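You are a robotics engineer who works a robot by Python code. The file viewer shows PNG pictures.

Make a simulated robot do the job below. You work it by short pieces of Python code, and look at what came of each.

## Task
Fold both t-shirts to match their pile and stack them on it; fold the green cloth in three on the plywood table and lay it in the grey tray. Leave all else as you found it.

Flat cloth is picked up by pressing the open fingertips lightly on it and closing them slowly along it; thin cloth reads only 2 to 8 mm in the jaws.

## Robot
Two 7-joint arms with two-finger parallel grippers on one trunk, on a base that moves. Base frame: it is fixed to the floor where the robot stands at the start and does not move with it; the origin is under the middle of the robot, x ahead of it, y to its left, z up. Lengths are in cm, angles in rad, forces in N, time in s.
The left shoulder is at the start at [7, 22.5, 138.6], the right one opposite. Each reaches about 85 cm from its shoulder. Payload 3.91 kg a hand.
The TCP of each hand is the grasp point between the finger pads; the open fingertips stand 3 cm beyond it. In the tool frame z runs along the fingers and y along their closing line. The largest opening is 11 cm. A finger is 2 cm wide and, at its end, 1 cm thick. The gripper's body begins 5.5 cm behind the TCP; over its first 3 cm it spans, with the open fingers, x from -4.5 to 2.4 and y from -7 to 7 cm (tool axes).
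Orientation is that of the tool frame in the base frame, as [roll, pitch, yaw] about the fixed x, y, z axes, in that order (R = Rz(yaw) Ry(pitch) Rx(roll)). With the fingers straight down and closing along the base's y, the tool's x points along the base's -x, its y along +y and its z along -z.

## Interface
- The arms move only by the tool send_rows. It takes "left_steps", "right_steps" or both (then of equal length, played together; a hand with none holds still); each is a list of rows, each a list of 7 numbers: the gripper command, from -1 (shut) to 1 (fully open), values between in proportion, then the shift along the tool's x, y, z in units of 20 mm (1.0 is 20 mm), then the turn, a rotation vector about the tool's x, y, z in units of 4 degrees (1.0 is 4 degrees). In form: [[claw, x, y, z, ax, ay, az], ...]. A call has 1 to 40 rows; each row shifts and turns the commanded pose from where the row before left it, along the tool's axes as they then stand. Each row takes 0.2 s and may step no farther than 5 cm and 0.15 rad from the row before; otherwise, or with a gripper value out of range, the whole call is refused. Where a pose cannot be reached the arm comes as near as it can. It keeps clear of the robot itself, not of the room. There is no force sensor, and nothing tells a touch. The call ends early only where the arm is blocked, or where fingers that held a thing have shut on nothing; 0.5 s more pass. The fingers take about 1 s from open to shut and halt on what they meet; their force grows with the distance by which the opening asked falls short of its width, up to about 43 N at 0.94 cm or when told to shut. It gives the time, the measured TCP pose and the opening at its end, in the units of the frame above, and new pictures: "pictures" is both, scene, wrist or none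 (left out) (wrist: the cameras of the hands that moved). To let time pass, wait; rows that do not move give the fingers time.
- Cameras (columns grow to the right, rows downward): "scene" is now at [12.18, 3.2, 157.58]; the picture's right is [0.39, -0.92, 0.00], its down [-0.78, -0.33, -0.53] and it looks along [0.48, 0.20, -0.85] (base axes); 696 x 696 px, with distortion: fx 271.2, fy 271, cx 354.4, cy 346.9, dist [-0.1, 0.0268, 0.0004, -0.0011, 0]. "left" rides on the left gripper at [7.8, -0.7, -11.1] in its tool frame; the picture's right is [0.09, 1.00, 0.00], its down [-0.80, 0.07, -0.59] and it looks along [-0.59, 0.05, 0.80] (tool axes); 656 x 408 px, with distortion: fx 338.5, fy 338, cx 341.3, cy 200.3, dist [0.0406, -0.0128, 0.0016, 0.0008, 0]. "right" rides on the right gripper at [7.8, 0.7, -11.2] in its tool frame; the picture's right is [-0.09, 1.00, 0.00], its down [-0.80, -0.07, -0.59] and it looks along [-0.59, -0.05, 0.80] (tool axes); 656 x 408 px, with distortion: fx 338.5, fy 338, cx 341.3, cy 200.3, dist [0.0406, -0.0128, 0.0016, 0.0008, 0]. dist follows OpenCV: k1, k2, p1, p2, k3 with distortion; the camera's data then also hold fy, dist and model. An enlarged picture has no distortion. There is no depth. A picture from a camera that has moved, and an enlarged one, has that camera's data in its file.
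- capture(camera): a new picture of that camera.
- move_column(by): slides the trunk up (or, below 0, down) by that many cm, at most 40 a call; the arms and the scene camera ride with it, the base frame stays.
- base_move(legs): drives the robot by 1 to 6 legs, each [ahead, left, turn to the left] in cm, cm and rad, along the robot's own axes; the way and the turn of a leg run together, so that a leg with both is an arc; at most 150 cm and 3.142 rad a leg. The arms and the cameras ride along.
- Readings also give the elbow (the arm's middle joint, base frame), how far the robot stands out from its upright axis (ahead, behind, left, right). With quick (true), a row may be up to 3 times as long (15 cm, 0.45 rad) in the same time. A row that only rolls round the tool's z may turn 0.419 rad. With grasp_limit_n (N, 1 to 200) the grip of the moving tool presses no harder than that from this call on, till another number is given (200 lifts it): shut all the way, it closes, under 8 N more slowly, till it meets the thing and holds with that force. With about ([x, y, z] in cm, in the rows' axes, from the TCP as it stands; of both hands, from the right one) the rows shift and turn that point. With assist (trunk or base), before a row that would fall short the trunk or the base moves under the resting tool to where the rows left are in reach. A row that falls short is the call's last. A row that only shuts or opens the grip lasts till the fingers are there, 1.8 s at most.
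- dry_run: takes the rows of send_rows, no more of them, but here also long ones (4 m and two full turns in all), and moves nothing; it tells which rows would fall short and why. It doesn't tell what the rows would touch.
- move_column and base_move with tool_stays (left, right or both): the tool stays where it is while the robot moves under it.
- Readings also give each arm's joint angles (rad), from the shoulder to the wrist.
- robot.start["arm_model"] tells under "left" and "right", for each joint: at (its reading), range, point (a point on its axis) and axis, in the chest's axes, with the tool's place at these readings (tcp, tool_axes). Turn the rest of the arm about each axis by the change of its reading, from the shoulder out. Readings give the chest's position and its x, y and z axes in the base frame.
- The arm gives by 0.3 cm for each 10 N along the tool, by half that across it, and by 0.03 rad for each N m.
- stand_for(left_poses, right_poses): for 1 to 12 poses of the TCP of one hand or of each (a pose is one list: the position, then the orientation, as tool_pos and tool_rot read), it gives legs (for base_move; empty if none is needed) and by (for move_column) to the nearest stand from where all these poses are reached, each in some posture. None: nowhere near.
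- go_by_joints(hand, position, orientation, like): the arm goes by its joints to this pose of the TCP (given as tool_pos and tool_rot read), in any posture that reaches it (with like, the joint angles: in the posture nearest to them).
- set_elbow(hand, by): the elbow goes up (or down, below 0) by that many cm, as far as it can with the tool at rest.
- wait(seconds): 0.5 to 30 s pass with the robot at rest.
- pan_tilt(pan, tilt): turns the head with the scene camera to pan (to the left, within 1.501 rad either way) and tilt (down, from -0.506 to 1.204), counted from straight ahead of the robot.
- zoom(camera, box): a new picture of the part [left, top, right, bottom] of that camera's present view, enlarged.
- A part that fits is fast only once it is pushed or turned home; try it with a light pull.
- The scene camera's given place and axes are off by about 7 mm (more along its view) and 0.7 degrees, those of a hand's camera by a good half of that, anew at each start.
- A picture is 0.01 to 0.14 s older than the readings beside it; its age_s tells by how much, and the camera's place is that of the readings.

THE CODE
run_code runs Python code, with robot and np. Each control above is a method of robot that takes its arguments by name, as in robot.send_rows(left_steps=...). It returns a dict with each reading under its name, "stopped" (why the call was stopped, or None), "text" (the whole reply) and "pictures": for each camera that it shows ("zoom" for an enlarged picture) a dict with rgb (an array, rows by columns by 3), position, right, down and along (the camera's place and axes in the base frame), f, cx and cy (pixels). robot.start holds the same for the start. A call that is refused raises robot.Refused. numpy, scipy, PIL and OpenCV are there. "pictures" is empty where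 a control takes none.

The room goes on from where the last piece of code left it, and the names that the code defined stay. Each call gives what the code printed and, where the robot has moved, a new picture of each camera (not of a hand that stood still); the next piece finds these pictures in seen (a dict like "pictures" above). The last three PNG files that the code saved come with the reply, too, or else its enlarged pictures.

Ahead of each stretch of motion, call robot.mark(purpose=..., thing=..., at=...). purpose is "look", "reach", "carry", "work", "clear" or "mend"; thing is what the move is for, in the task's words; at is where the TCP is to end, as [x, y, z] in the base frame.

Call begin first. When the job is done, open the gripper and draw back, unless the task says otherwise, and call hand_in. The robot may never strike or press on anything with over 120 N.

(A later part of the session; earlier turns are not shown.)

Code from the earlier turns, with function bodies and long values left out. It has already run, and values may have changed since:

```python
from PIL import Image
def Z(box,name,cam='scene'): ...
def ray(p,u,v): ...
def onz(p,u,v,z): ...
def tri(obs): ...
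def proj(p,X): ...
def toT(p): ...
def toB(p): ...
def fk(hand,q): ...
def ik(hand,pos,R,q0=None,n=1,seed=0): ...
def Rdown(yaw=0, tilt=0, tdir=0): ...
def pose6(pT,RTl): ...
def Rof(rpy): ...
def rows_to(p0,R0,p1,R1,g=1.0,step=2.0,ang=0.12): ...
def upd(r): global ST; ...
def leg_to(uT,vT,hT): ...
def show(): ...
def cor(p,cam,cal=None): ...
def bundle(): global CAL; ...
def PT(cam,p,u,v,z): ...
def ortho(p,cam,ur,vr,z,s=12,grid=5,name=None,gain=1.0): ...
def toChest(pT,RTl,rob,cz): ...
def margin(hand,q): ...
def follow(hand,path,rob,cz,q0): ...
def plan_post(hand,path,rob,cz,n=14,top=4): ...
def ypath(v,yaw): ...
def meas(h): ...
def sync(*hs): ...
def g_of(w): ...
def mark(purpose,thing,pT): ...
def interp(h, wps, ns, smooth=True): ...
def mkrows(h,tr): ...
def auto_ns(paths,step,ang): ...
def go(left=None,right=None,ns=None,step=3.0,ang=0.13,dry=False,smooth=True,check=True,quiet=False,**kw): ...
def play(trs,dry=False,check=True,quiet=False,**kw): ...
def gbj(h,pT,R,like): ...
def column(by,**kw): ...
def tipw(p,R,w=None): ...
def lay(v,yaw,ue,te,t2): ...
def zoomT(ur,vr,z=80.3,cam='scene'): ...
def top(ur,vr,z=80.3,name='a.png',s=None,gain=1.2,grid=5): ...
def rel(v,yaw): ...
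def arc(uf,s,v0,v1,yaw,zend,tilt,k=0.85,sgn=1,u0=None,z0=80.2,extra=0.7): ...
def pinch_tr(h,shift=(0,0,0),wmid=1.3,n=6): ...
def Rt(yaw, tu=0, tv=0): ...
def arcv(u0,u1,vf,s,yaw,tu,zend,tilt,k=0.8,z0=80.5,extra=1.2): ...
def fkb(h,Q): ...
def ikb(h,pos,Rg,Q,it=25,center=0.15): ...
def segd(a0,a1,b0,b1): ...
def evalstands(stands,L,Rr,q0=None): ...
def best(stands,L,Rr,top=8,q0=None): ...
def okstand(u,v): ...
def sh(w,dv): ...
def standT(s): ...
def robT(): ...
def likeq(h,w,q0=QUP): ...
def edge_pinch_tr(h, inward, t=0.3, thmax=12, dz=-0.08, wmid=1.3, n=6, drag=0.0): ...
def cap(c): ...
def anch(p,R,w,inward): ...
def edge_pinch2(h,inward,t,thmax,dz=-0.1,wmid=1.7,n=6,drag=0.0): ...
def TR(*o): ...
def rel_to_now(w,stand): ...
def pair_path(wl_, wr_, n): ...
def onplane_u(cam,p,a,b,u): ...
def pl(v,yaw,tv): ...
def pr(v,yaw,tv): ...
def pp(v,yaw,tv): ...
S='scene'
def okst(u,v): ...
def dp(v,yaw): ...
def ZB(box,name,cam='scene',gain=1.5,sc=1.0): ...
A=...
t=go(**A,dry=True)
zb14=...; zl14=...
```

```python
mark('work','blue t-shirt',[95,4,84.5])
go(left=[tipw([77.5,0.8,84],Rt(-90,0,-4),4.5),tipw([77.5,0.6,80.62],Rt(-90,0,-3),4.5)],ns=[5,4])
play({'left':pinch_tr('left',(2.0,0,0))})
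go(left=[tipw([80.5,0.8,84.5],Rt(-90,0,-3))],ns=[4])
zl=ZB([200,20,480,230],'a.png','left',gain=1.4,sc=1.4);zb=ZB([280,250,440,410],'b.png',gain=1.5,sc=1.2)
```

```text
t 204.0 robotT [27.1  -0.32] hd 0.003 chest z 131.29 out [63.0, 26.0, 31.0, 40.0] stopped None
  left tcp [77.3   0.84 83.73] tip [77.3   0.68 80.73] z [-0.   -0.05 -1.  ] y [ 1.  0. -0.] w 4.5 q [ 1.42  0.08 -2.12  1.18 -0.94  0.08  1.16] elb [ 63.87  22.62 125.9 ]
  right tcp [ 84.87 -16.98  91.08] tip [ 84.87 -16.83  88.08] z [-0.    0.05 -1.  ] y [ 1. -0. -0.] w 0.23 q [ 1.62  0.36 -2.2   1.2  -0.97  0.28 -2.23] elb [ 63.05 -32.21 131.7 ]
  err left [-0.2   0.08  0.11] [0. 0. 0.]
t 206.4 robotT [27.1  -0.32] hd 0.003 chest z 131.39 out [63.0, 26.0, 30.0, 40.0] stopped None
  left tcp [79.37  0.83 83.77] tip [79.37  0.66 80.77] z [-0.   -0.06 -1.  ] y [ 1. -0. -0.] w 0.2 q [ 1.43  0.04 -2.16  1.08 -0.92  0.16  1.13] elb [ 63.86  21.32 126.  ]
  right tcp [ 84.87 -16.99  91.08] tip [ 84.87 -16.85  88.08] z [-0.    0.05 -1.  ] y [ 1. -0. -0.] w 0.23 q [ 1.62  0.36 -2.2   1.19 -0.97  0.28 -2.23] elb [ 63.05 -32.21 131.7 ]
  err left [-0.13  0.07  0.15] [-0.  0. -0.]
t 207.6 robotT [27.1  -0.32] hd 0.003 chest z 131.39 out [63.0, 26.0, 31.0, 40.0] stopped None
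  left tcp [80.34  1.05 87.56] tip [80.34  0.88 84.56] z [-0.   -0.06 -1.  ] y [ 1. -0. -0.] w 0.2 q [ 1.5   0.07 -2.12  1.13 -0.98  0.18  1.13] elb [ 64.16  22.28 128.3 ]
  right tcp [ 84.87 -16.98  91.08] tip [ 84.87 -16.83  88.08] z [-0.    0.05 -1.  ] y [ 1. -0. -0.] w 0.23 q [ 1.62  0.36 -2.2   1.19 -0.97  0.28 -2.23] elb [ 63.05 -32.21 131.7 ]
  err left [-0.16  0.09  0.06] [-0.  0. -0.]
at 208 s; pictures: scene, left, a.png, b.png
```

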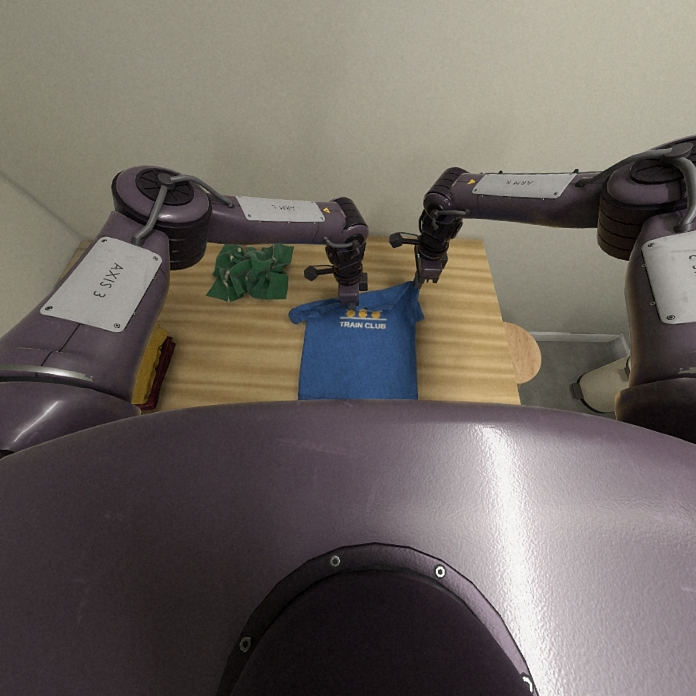

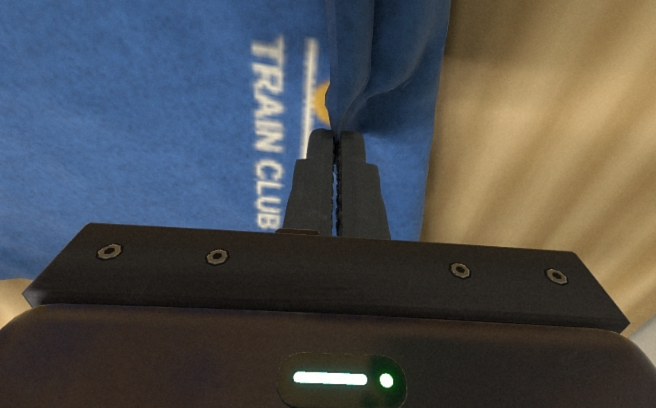

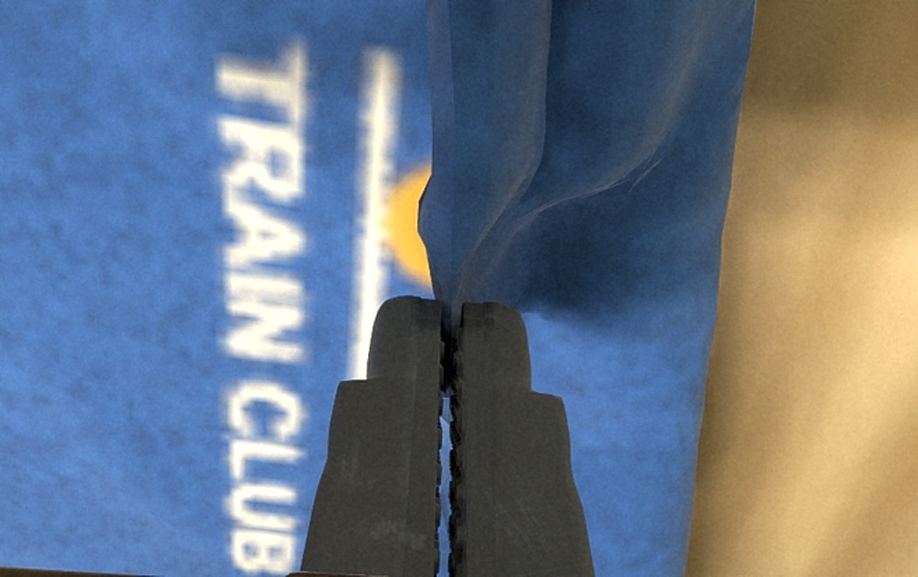

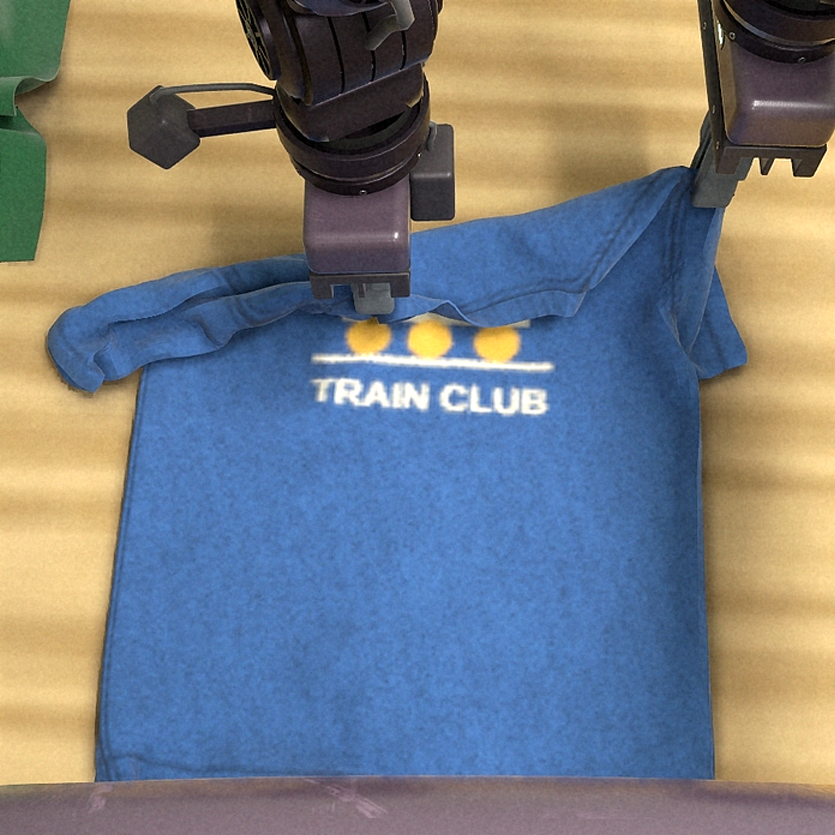

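```python
r=upd(robot.move_column(by=-11,tool_stays='both'));sync()
u0,v0,h0=robT();r=upd(robot.base_move(legs=[[3,0,0]]));sync();show()
for tu in(-10,-4,2,8):
    A=dict(left=[tipw([88,2.8,86],Rt(-90,2,-5)),tipw([92.6,4.8,81.3],Rt(-90,tu,-6))],right=[tipw([88.6,-17,85],Rt(270,0,3)),tipw([89.3,-17.3,81.5],Rt(270,-8,3))],ns=[4,5])
    t=go(**A,dry=True)
    if 'fall short' not in t:
        go(**A);zz=top((46,102),(-30,30),80.5,gain=1.4);break
```

```text
t 211.7 robotT [30.12 -1.04] hd 0.006 chest z 120.59 out [63.0, 26.0, 33.0, 42.0] stopped None
  left tcp [83.39  1.02 87.58] tip [83.38  0.86 84.58] z [-0.   -0.05 -1.  ] y [ 1. -0. -0.] w 0.2 q [ 1.71  0.16 -2.02  1.33 -1.14  0.25  1.19] elb [ 67.    24.67 124.  ]
  right tcp [ 87.93 -16.95  90.99] tip [ 87.92 -16.81  87.99] z [-0.    0.05 -1.  ] y [ 1. -0. -0.] w 0.23 q [ 1.84  0.42 -2.14  1.34 -1.14  0.36 -2.21] elb [ 64.7  -33.99 126.9 ]
9 rows: left hand would fall short: row 9 (row 9: joint 3 at its end (1 is at the shoulder); short by 0.9 cm and 0.017 rad; another posture of the arm reaches the last pose; with assist the robot looks for a place from which the rows are in reach)
9 rows: every row is in reach
t 214.7 robotT [30.12 -1.05] hd 0.006 chest z 120.6 out [69.0, 26.0, 29.0, 36.0] stopped None
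  left tcp [92.72  5.1  84.28] tip [92.52  4.78 81.3 ] z [-0.07 -0.1  -0.99] y [ 1.   -0.   -0.07] w 0.2 q [ 1.56 -0.07 -2.22  0.62 -1.11  0.63  0.82] elb [ 67.08  18.13 119.2 ]
  right tcp [ 89.65 -17.36  84.54] tip [ 89.24 -17.2   81.57] z [-0.14  0.05 -0.99] y [ 0.99  0.   -0.14] w 0.23 q [ 1.66  0.22 -2.24  0.94 -1.13  0.57 -2.37] elb [ 66.96 -28.32 122.1 ]
  err left [-0.09 -0.01  0.  ] [-0. -0. -0.]
  err right [-0.06  0.1   0.07] [-0. -0. -0.]
at 215 s; pictures: scene, right, left, a.png
```

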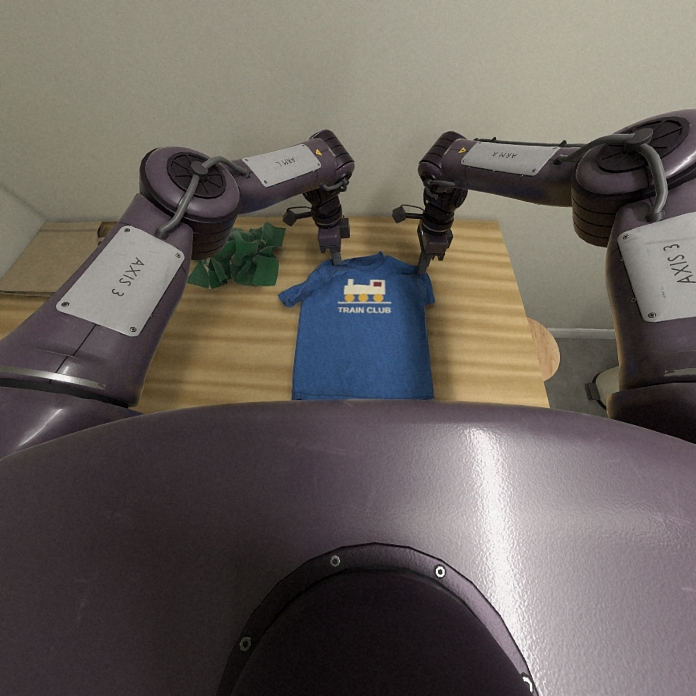

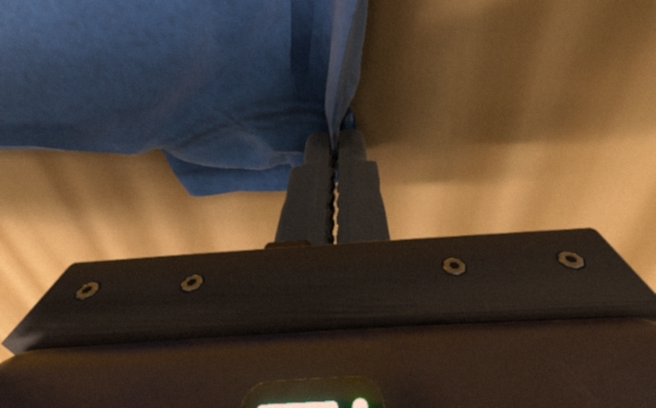

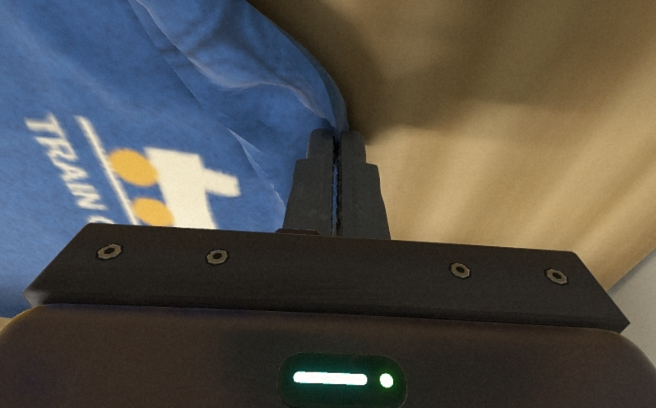

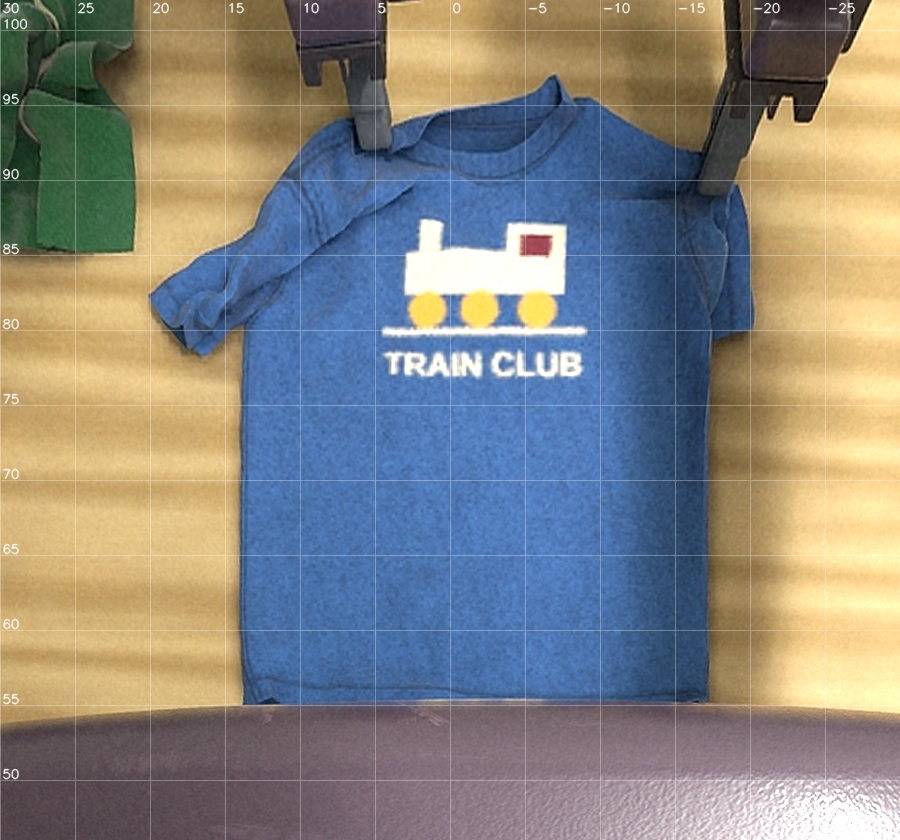

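```python
mark('clear','blue t-shirt',[90,-6,92])
A=dict(left=[tipw([93,4.8,81.4],Rt(-90,-2,-6),3.5),tipw([94.5,5,84],Rt(-90,6,-6),4.5),tipw([90,8,91],Rt(-100,4,-8),5)],
       right=[tipw([89.8,-17.3,81.6],Rt(270,-8,3),3.5),tipw([91.5,-17.5,84],Rt(270,-2,3),4.5),tipw([82,-21,92],Rt(225,0,5),5)],ns=[3,3,7])
t=go(**A,dry=True)
if 'fall short' not in t:
    go(**A);zz=top((46,102),(-30,30),80.3,gain=1.4)
```

```text
13 rows: every row is in reach
t 218.8 robotT [30.12 -1.05] hd 0.006 chest z 120.55 out [65.0, 26.0, 39.0, 49.0] stopped None
  left tcp [89.71  8.4  94.01] tip [89.92  8.   91.05] z [ 0.07 -0.14 -0.99] y [ 0.98 -0.17  0.09] w 5.08 q [ 1.84  0.34 -2.05  1.29 -1.1   0.36  0.83] elb [ 65.3   29.93 127.4 ]
  right tcp [ 81.86 -21.22  95.02] tip [ 81.88 -20.96  92.03] z [ 0.01  0.09 -1.  ] y [ 0.71 -0.7  -0.06] w 5.05 q [ 1.91  0.73 -2.01  1.67 -1.26  0.27 -1.44] elb [ 59.82 -42.03 127.5 ]
  err left [-0.08 -0.01  0.05] [ 0.    0.   -0.01]
  err right [-0.14  0.04  0.03] [-0.   -0.01  0.  ]
at 219 s; pictures: scene, right, left, a.png
```

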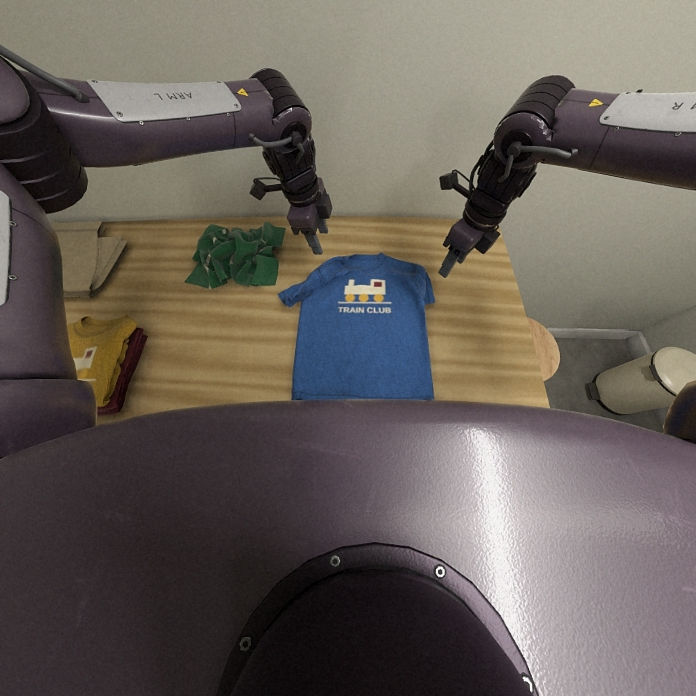

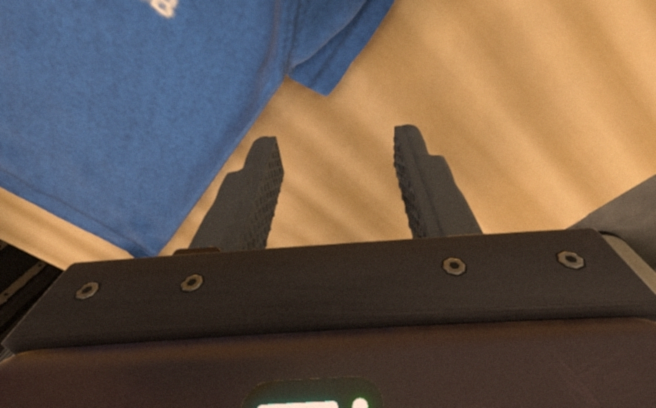

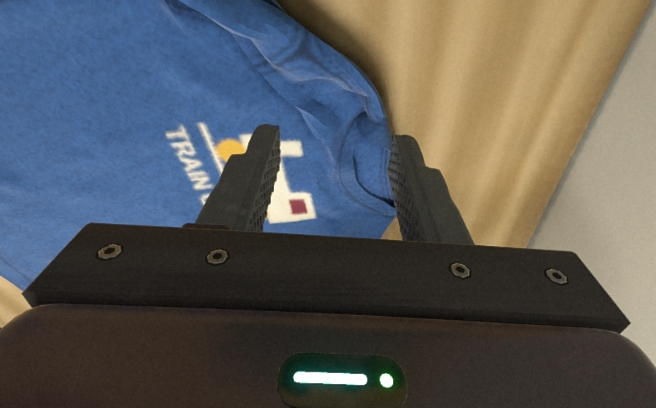

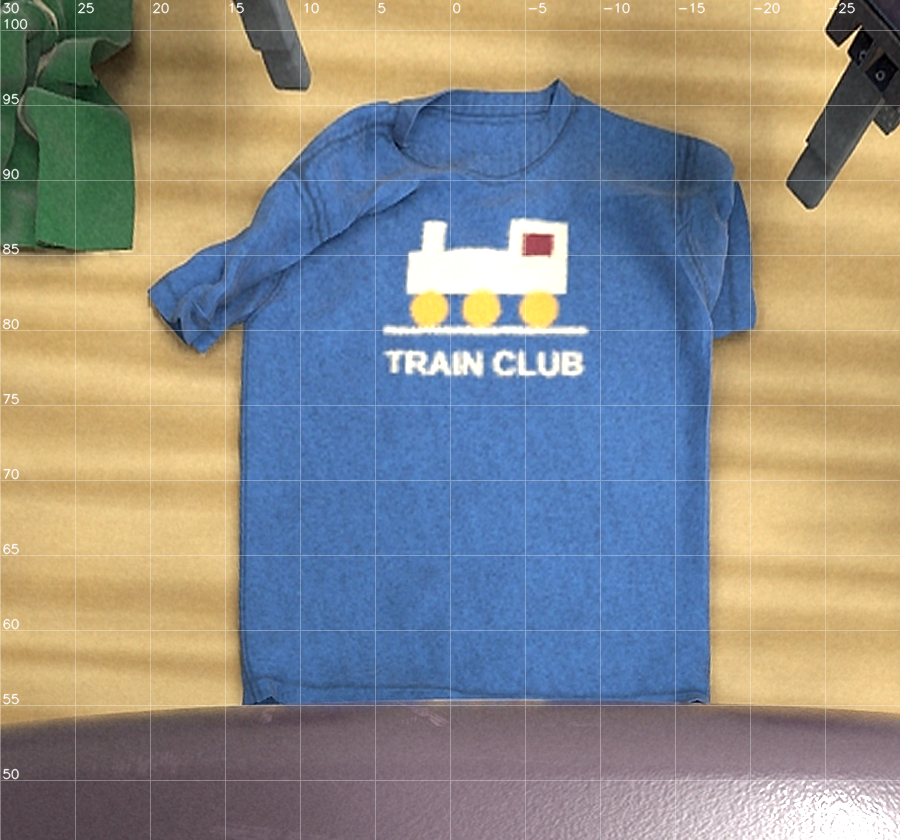

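```python
vl=-10.7
L=[tipw([92.2,vl,80.2],Rt(180,0)),tipw([91,vl+3,96],Rt(190,3)),tipw([86,vl+9,112],Rt(-150,8,-3))]
R_=[tipw([56.6,vl,80.2],Rt(0,0)),tipw([56.1,vl-3,96],Rt(10,0)),tipw([55.2,vl-8.8,112],Rt(30,5,-3))]
stands=[(u,v,hd,cz) for u in range(24,32,1) for v in range(-8,26,2) for hd in range(-60,-9,5) for cz in(120.5,) if okst(u,v)]
bb=best(stands,L,R_,top=6)
zr=ZB([0,120,260,280],'a.png','right',gain=1.5,sc=1.3)
```

```text
(31, 10, -30, 120.5) err 0.00 mar 0.18 arms 26.5 body 14.4 [ 1.56  0.04 -2.22  0.68 -1.12  0.48 -0.29] [ 1.62  0.35 -2.02  2.06 -1.17 -0.16  2.71]
(30, 10, -30, 120.5) err 0.00 mar 0.18 arms 25.0 body 14.9 [ 1.53  0.   -2.26  0.58 -1.12  0.54 -0.33] [ 1.62  0.34 -2.01  2.02 -1.17 -0.14  2.69]
(31, 8, -30, 120.5) err 0.00 mar 0.18 arms 27.4 body 13.6 [ 1.58  0.13 -2.19  0.81 -1.1   0.42 -0.27] [ 1.6   0.29 -2.    2.05 -1.18 -0.16  2.77]
(29, 10, -30, 120.5) err 0.00 mar 0.18 arms 23.4 body 15.4 [ 1.51 -0.05 -2.33  0.46 -1.11  0.63 -0.36] [ 1.62  0.32 -2.01  1.99 -1.16 -0.12  2.68]
(31, 14, -35, 120.5) err 0.00 mar 0.18 arms 26.6 body 16.6 [ 1.54  0.04 -2.24  0.6  -1.12  0.52 -0.27] [ 1.64  0.36 -2.03  1.99 -1.15 -0.11  2.55]
(30, 8, -30, 120.5) err 0.00 mar 0.18 arms 26.5 body 14.1 [ 1.57  0.11 -2.21  0.73 -1.11  0.46 -0.31] [ 1.61  0.27 -2.    2.01 -1.18 -0.14  2.75]
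at 219 s; pictures: a.png
```

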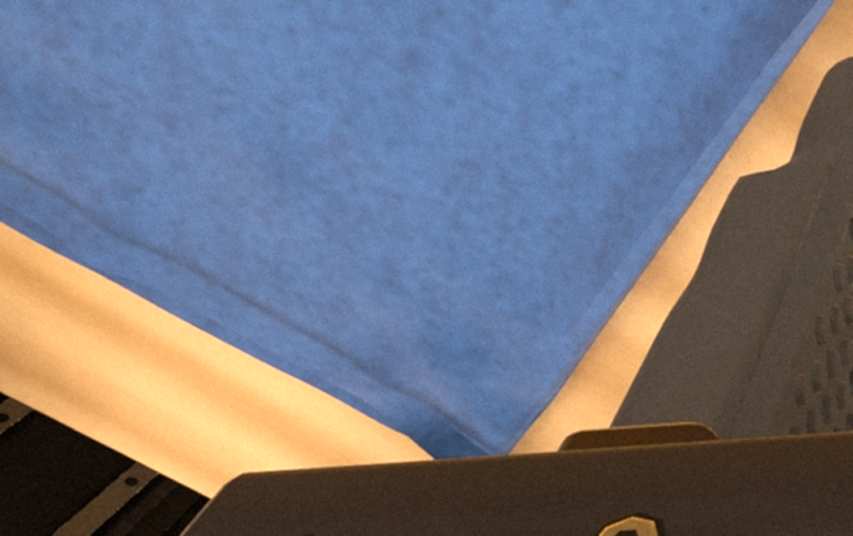

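```python
mark('reach','blue t-shirt',[74,-10.7,83.1])
r=upd(robot.base_move(legs=[leg_to(30.5,9,np.radians(-30))]));sync()
A=dict(left=[tipw([89,-11,90],Rt(-155,0)),tipw([91.5,vl,86],Rt(180,0))],right=[tipw([60,-24,91],Rt(100,0)),tipw([56.6,vl,86],Rt(0,0))],ns=[12,13])
t=go(**A,dry=True)
if 'fall short' not in t:
    go(**A)
    a=ortho(cap('left'),'left',(80,100),(-24,4),80.3,s=24,gain=1.3);b=ortho(cap('right'),'right',(48,68),(-24,4),80.3,s=24,gain=1.3)
    Image.fromarray(np.vstack([a,b])).save('a.png');zr=ZB([100,0,600,230],'b.png','right',gain=1.3,sc=1.5)
```

```text
25 rows: every row is in reach
t 227.0 robotT [30.75  9.07] hd -0.536 chest z 120.53 out [71.0, 26.0, 34.0, 38.0] stopped None
  left tcp [ 91.44 -10.68  89.03] tip [ 91.44 -10.68  86.03] z [ 0. -0. -1.] y [ 0. -1.  0.] w 5.08 q [ 1.75  0.17 -2.22  0.96 -1.13  0.49 -0.18] elb [ 75.42  12.91 124.6 ]
  right tcp [ 56.58 -10.73  88.97] tip [ 56.59 -10.73  85.97] z [ 0. -0. -1.] y [-0.  1. -0.] w 5.05 q [ 1.76  0.34 -1.93  2.15 -1.23 -0.02  2.81] elb [ 45.65 -35.24 125.2 ]
  err left [-0.06  0.02  0.03] [-0. -0.  0.]
  err right [-0.02 -0.03 -0.03] [-0. -0.  0.]
at 227 s; pictures: scene, right, left, a.png, b.png
```

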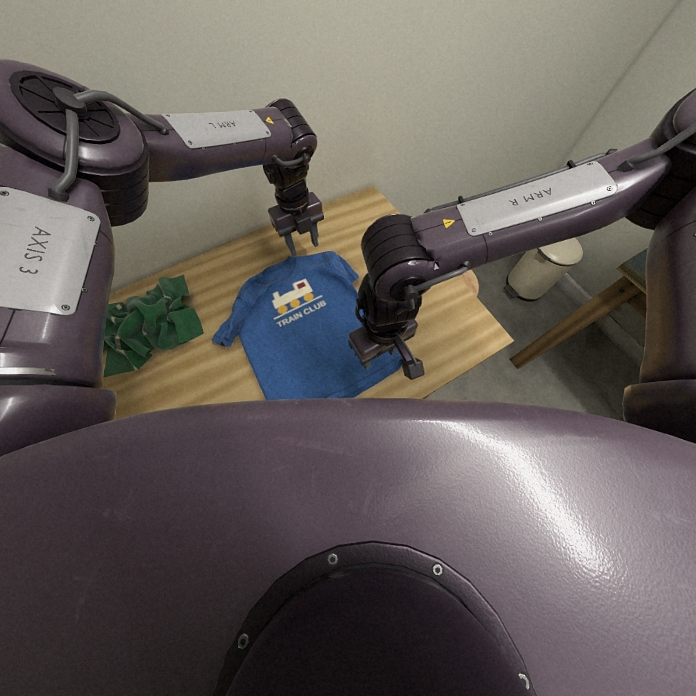

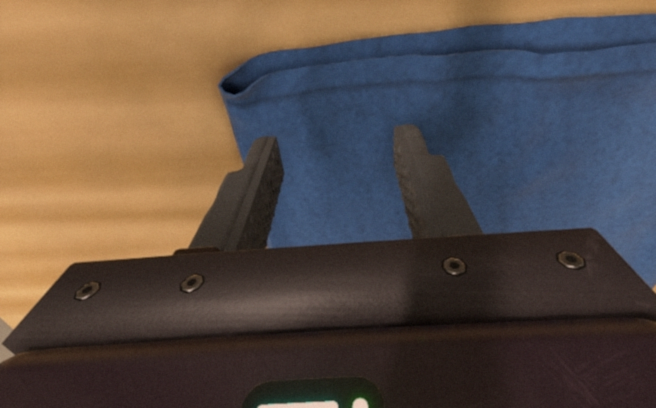

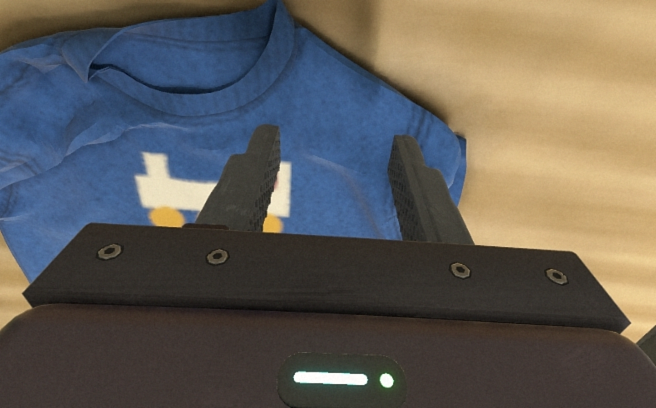

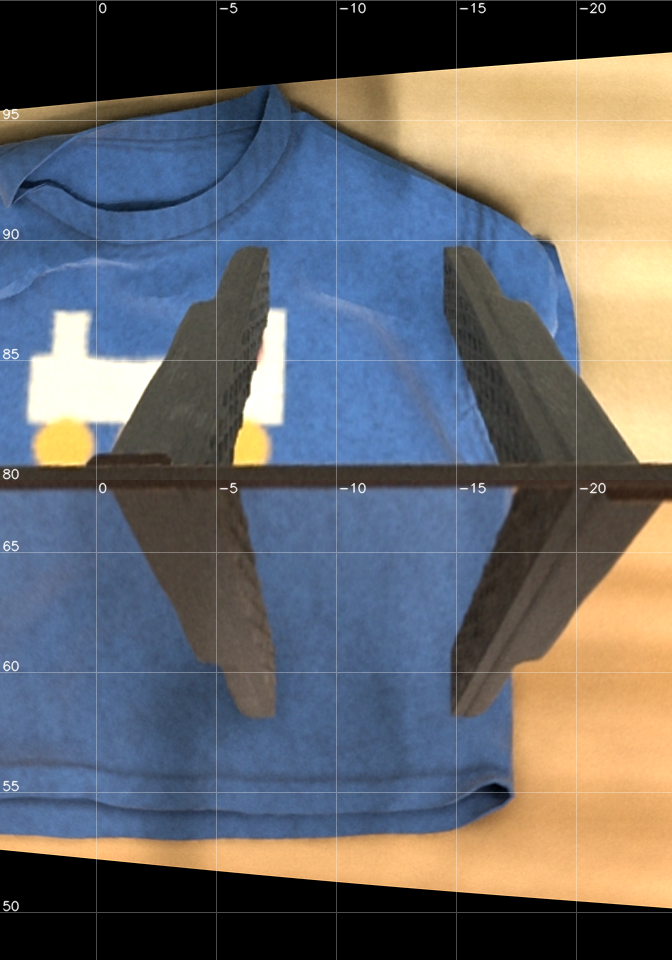

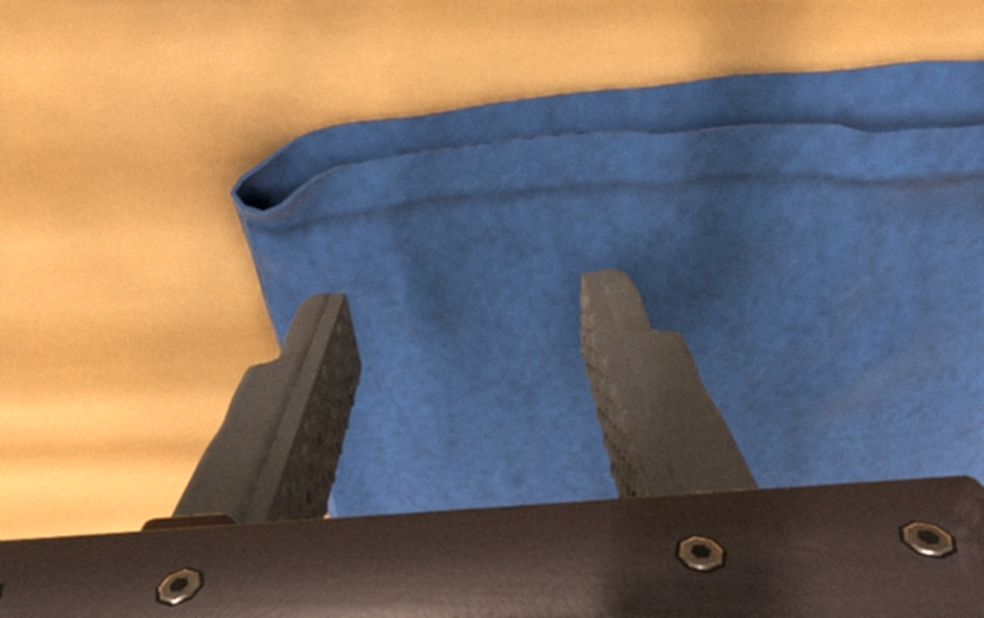

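```python
go(left=[tipw([92.0,vl,80.08],Rt(180,0))],right=[tipw([55.8,vl,80.08],Rt(0,0))],ns=[5])
mark('work','blue t-shirt',[70,-11,115])
play({'left':pinch_tr('left',n=7),'right':pinch_tr('right',n=7)})
go(left=[tipw([92.0,vl+1,88],Rt(180,0))],right=[tipw([55.7,vl+1,88],Rt(0,0))],ns=[5])
zl=ZB([200,20,480,230],'a.png','left',gain=1.4);zr=ZB([200,20,480,230],'b.png','right',gain=1.4)
```

```text
t 228.9 robotT [30.75  9.07] hd -0.536 chest z 120.5 out [72.0, 26.0, 33.0, 37.0] stopped None
  left tcp [ 91.94 -10.68  83.27] tip [ 91.93 -10.68  80.27] z [-0. -0. -1.] y [ 0. -1.  0.] w 4.98 q [ 1.6   0.12 -2.22  0.81 -1.09  0.45 -0.24] elb [ 75.02  11.45 120.2 ]
  right tcp [ 55.77 -10.66  83.26] tip [ 55.78 -10.66  80.26] z [ 0.01 -0.   -1.  ] y [-0.01  1.   -0.  ] w 4.94 q [ 1.65  0.31 -2.05  2.09 -1.13 -0.16  2.76] elb [ 46.56 -34.86 121.9 ]
  err left [-0.06  0.02  0.19] [-0.  0.  0.]
  err right [-0.03  0.04  0.18] [-0.   -0.01  0.01]
t 251.7 robotT [30.75  9.07] hd -0.536 chest z 120.5 out [72.0, 26.0, 32.0, 37.0] stopped None
  left tcp [ 91.89 -10.7   83.28] tip [ 91.88 -10.69  80.28] z [-0.    0.01 -1.  ] y [-0.   -1.   -0.01] w 0.43 q [ 1.6   0.11 -2.22  0.8  -1.1   0.46 -0.24] elb [ 74.98  11.36 120.2 ]
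  right tcp [ 55.81 -10.63  83.28] tip [ 55.81 -10.65  80.28] z [ 0.   -0.01 -1.  ] y [-0.    1.   -0.01] w 0.33 q [ 1.65  0.3  -2.04  2.08 -1.15 -0.15  2.76] elb [ 46.73 -34.71 121.9 ]
  err left [-0.11 -0.    0.2 ] [ 0.01  0.   -0.  ]
  err right [0.01 0.07 0.2 ] [-0.01 -0.    0.  ]
t 253.2 robotT [30.75  9.07] hd -0.536 chest z 120.38 out [71.0, 26.0, 35.0, 37.0] stopped None
  left tcp [91.94 -9.61 91.12] tip [91.93 -9.6  88.12] z [-0.  0. -1.] y [ 0. -1. -0.] w 0.42 q [ 1.77  0.21 -2.16  0.98 -1.21  0.46 -0.24] elb [ 75.82  14.15 125.2 ]
  right tcp [55.66 -9.6  91.06] tip [55.66 -9.62 88.06] z [ 0.   -0.01 -1.  ] y [-0.    1.   -0.01] w 0.32 q [ 1.8   0.32 -1.88  2.2  -1.26  0.04  2.88] elb [ 45.83 -34.77 126.5 ]
  err left [-0.06  0.09  0.12] [0. 0. 0.]
  err right [-0.04  0.1   0.06] [-0.01 -0.    0.  ]
at 253 s; pictures: scene, right, left, a.png, b.png
```

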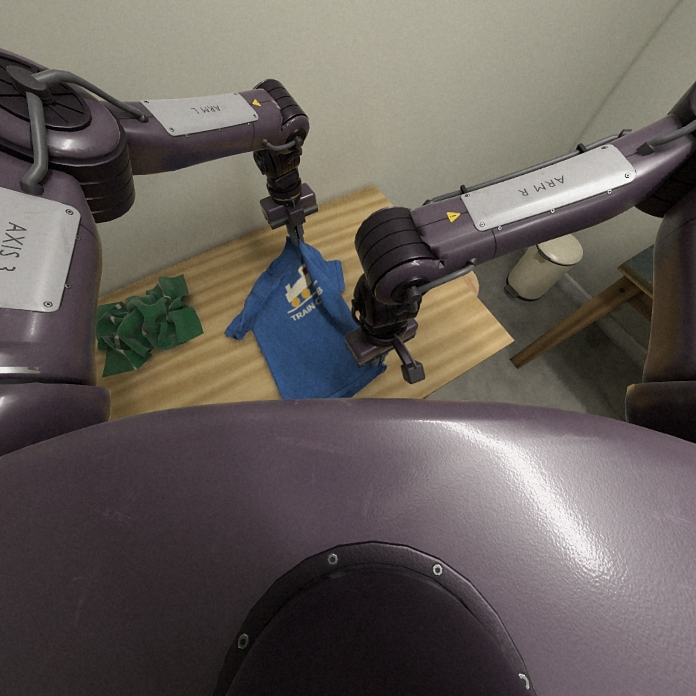

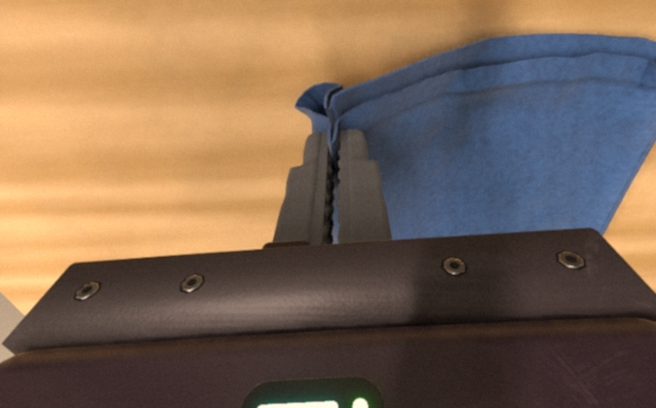

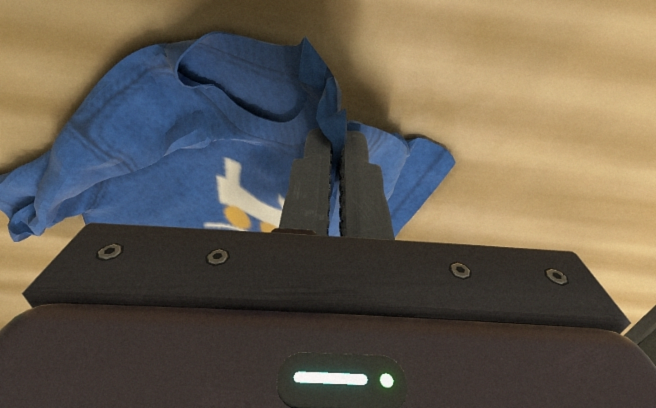

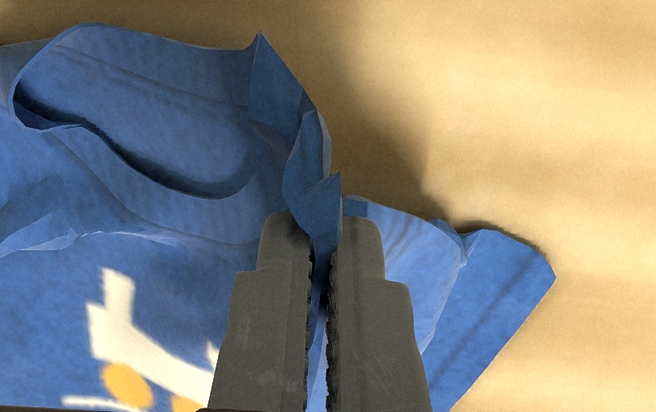

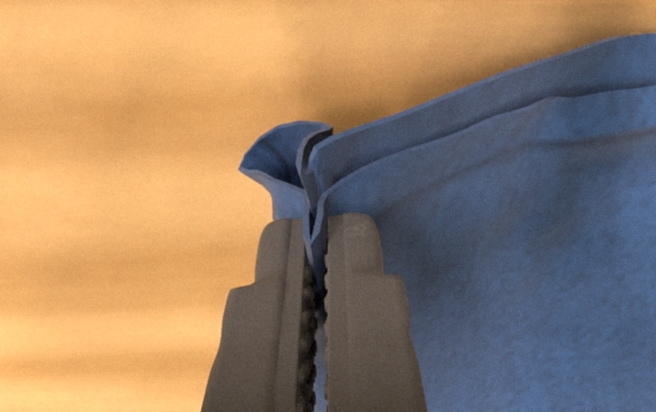

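```python
SL=(20,-15,0)
wl_=rel_to_now(tipw([79,3.2,102],Rt(-90,6)),SL);wr_=rel_to_now(tipw([79,-33.2,102],Rt(90,6)),SL)
T=pair_path(wl_,wr_,14);t=play(T,dry=True)
if 'fall short' not in t:
    play(T,quiet=True);column(11)
    r=upd(robot.base_move(legs=[leg_to(*SL)]));sync();show()
    zb=ZB([220,100,520,400],'a.png',gain=1.5,sc=1.2)
```

```text
14 rows: every row is in reach
t 261.6 robotT [ 20.08 -15.05] hd -0.002 chest z 131.55 out [64.0, 26.0, 42.0, 42.0] stopped None
  left tcp [ 78.73   2.99 116.1 ] tip [ 79.03   2.99 113.12] z [ 0.1   0.   -0.99] y [0.99 0.   0.1 ] w 0.42 q [ 2.12  0.46 -2.11  1.39 -1.31  0.44  0.89] elb [ 51.18  19.25 145.1 ]
  right tcp [ 78.74 -33.37 116.01] tip [ 79.08 -33.36 113.03] z [ 0.11  0.   -0.99] y [-0.99  0.   -0.11] w 0.32 q [ 2.18  0.44 -2.21  1.43 -1.22  0.49  0.93] elb [ 50.37 -48.81 146.5 ]
at 262 s; pictures: scene, right, left, a.png
```

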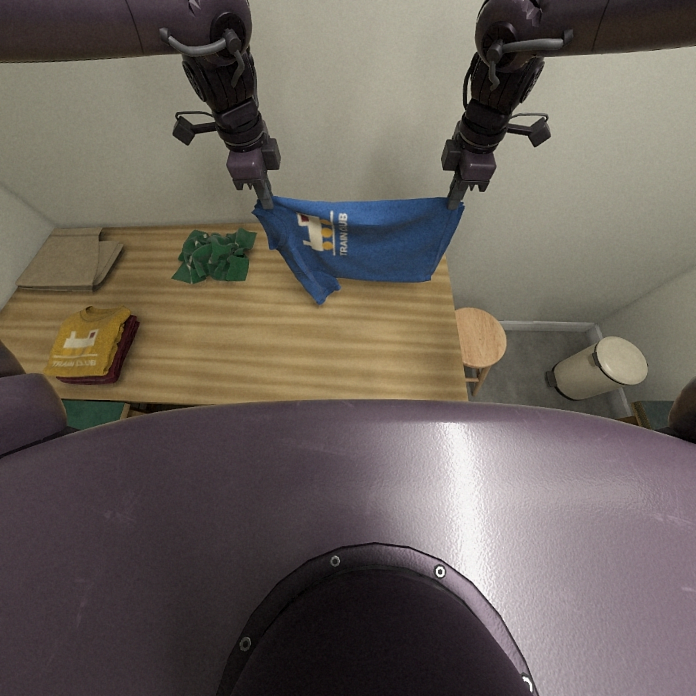

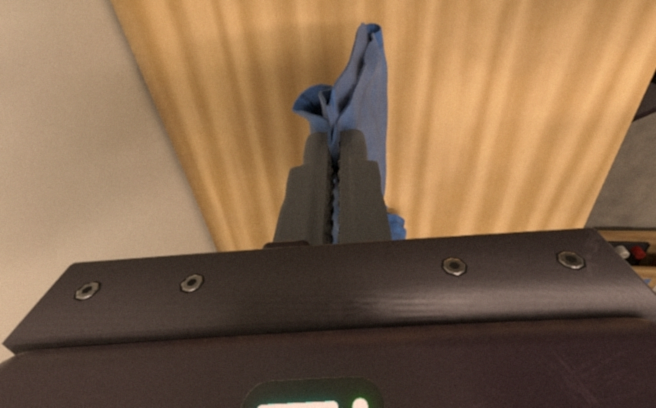

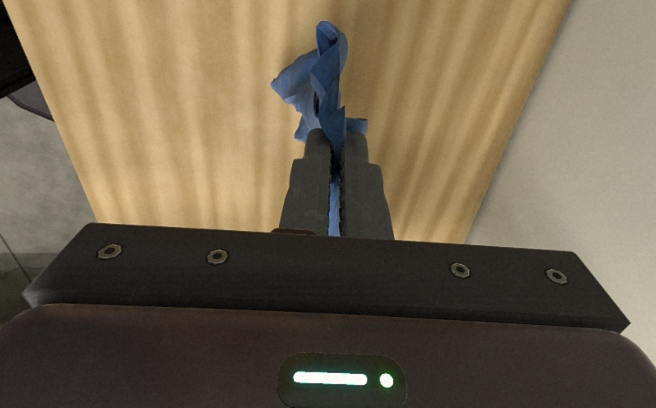

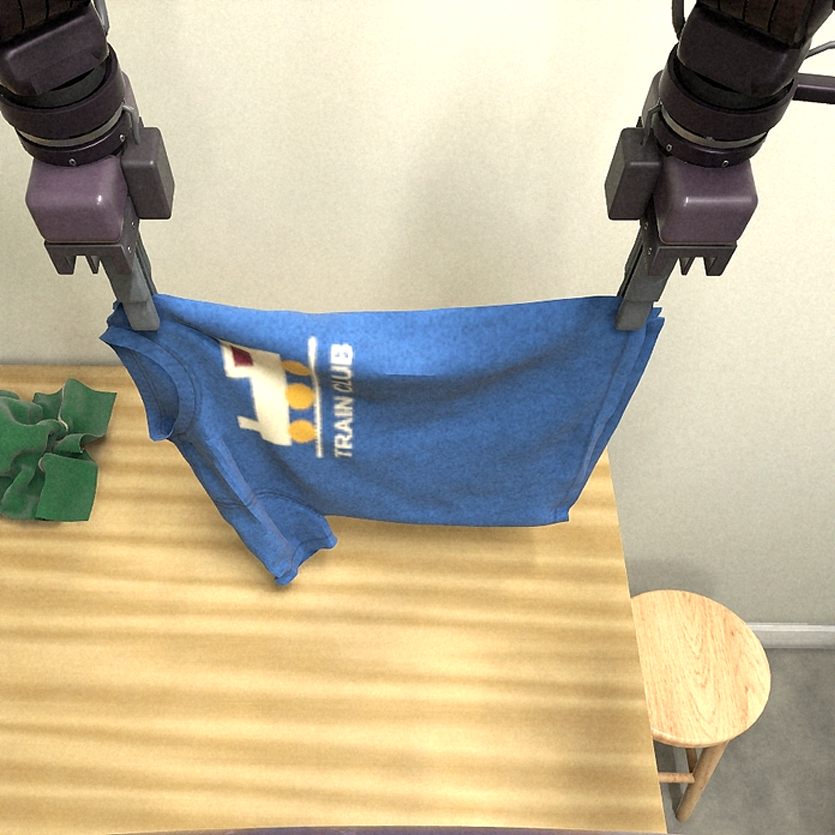

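```python
print(onplane_u(S,zb,283/1.2,585/1.2,77),onplane_u(S,zb,568/1.2,520/1.2,78),onplane_u(S,zb,390/1.2,311/1.2,79))
def lay2(v,yaw): return [tipw([86,v,115],Rdown(yaw,16)),tipw([84,v,112.5],Rdown(yaw,14)),tipw([75,v,103],Rdown(yaw,12)),tipw([63,v,91],Rdown(yaw,22)),tipw([53.3,v,81.6],Rdown(yaw,40))]
mark('work','blue t-shirt',[51.4,-15,84])
A=dict(left=lay2(3.6,-90),right=lay2(-33.8,90),ns=[6,3,7,9,9])
t=go(**A,dry=True)
if 'fall short' not in t: go(**A);zz=top((45,90),(-42,15),gain=1.4)
```

```text
[77.   -3.23 78.87] [ 78.   -34.69  89.94] [ 79.   -15.44 113.5 ]
34 rows: every row is in reach
t 269.0 robotT [ 20.09 -15.05] hd -0.002 chest z 131.56 out [34.0, 26.0, 52.0, 52.0] stopped None
  left tcp [51.39  3.65 83.82] tip [53.32  3.66 81.52] z [ 0.64  0.   -0.77] y [ 0.77 -0.    0.64] w 0.42 q [ 1.04  0.82 -2.56  2.09  1.   -1.09 -0.28] elb [ 44.53  28.75 119.4 ]
  right tcp [ 51.39 -33.71  83.84] tip [ 53.32 -33.72  81.54] z [ 0.64 -0.   -0.77] y [-0.77 -0.01 -0.64] w 0.32 q [ 1.04  0.83 -2.56  2.09  1.   -1.08 -0.29] elb [ 44.24 -58.82 119.5 ]
  err left [ 0.02  0.05 -0.08] [0. 0. 0.]
  err right [ 0.02  0.09 -0.06] [-0.01  0.    0.  ]
at 269 s; pictures: scene, right, left, a.png
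```

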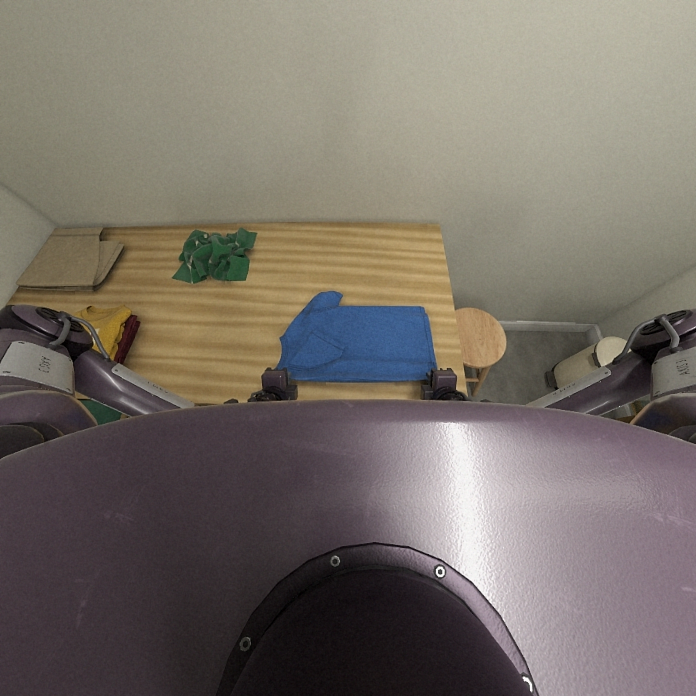

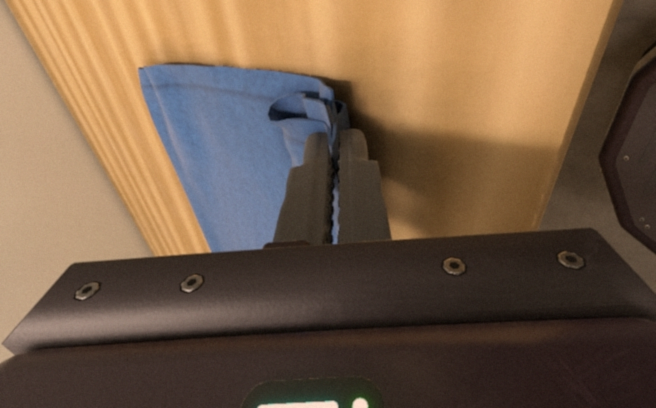

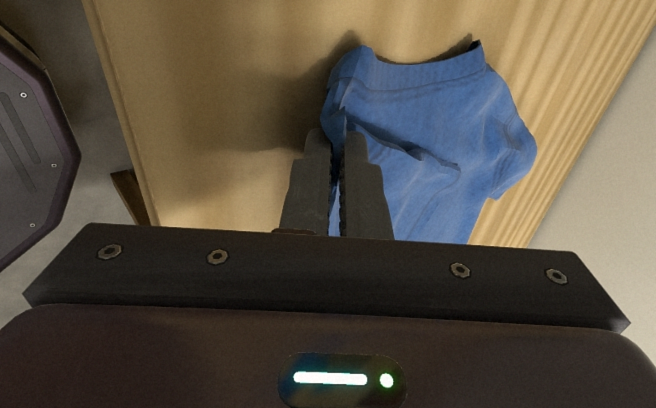

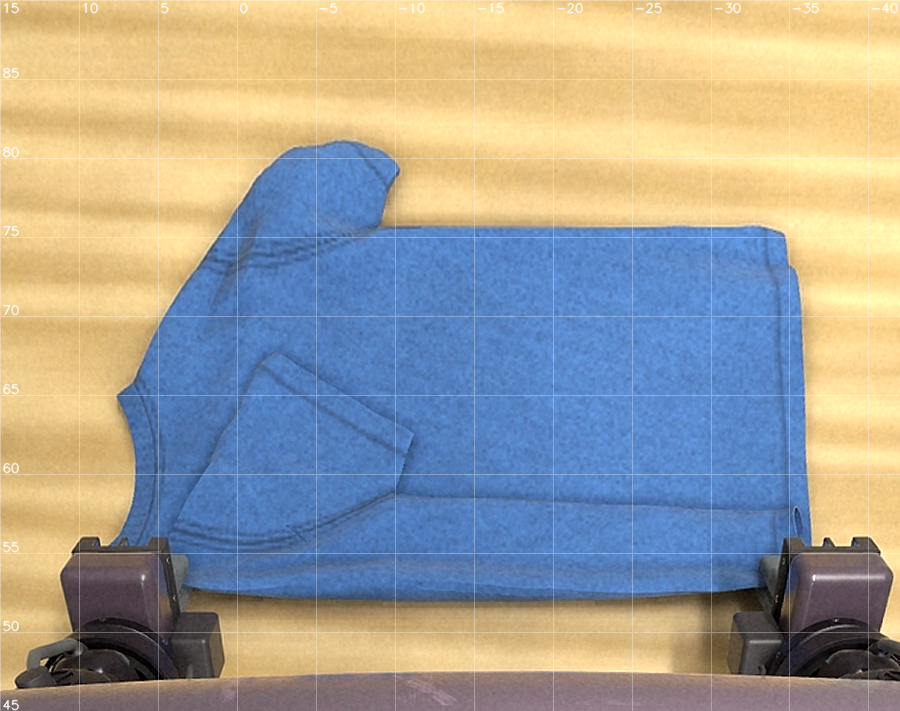

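```python
mark('clear','blue t-shirt',[60,-15,92])
def rel(v,yaw): return [tipw([53.0,v,81.8],Rdown(yaw,40),2.2),tipw([50.4,v,83.3],Rdown(yaw,36),2.4),tipw([53,v,87.5],Rdown(yaw,24),3.5)]
A=dict(left=rel(3.6,-90)+[tipw([72,-1,90],Rdown(-90,4),4.5)],right=rel(-33.8,90)+[tipw([70,-33.5,89],Rdown(90,4),4.5)],ns=[4,3,3,9])
t=go(**A,dry=True)
if 'fall short' not in t:
    go(**A);zz=top((45,90),(-42,15),gain=1.4)
    a=ortho(cap('left'),'left',(48,88),(-15,10),80.5,s=18,gain=1.3);b=ortho(cap('right'),'right',(48,88),(-40,-15),80.4,s=18,gain=1.3)
    Image.fromarray(np.hstack([a,b])).save('b.png')
```

```text
19 rows: every row is in reach
t 274.3 robotT [ 20.09 -15.05] hd -0.002 chest z 131.61 out [57.0, 26.0, 44.0, 47.0] stopped None
  left tcp [71.76 -1.01 93.  ] tip [71.97 -1.01 90.01] z [ 0.07  0.   -1.  ] y [1.   0.   0.07] w 4.62 q [ 1.37  0.55 -1.67  1.48 -1.31 -0.21  0.92] elb [ 53.04  21.61 126.  ]
  right tcp [ 69.78 -33.47  92.08] tip [ 70.   -33.46  89.09] z [ 0.07  0.   -1.  ] y [-1.    0.   -0.07] w 4.41 q [ 1.26  0.71 -1.56  1.58 -1.32 -0.29  0.84] elb [ 49.88 -55.42 124.4 ]
  err left [-0.03 -0.01  0.01] [-0.  0.  0.]
  err right [-0.01  0.03  0.09] [ 0. -0. -0.]
at 274 s; pictures: scene, right, left, a.png, b.png
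```

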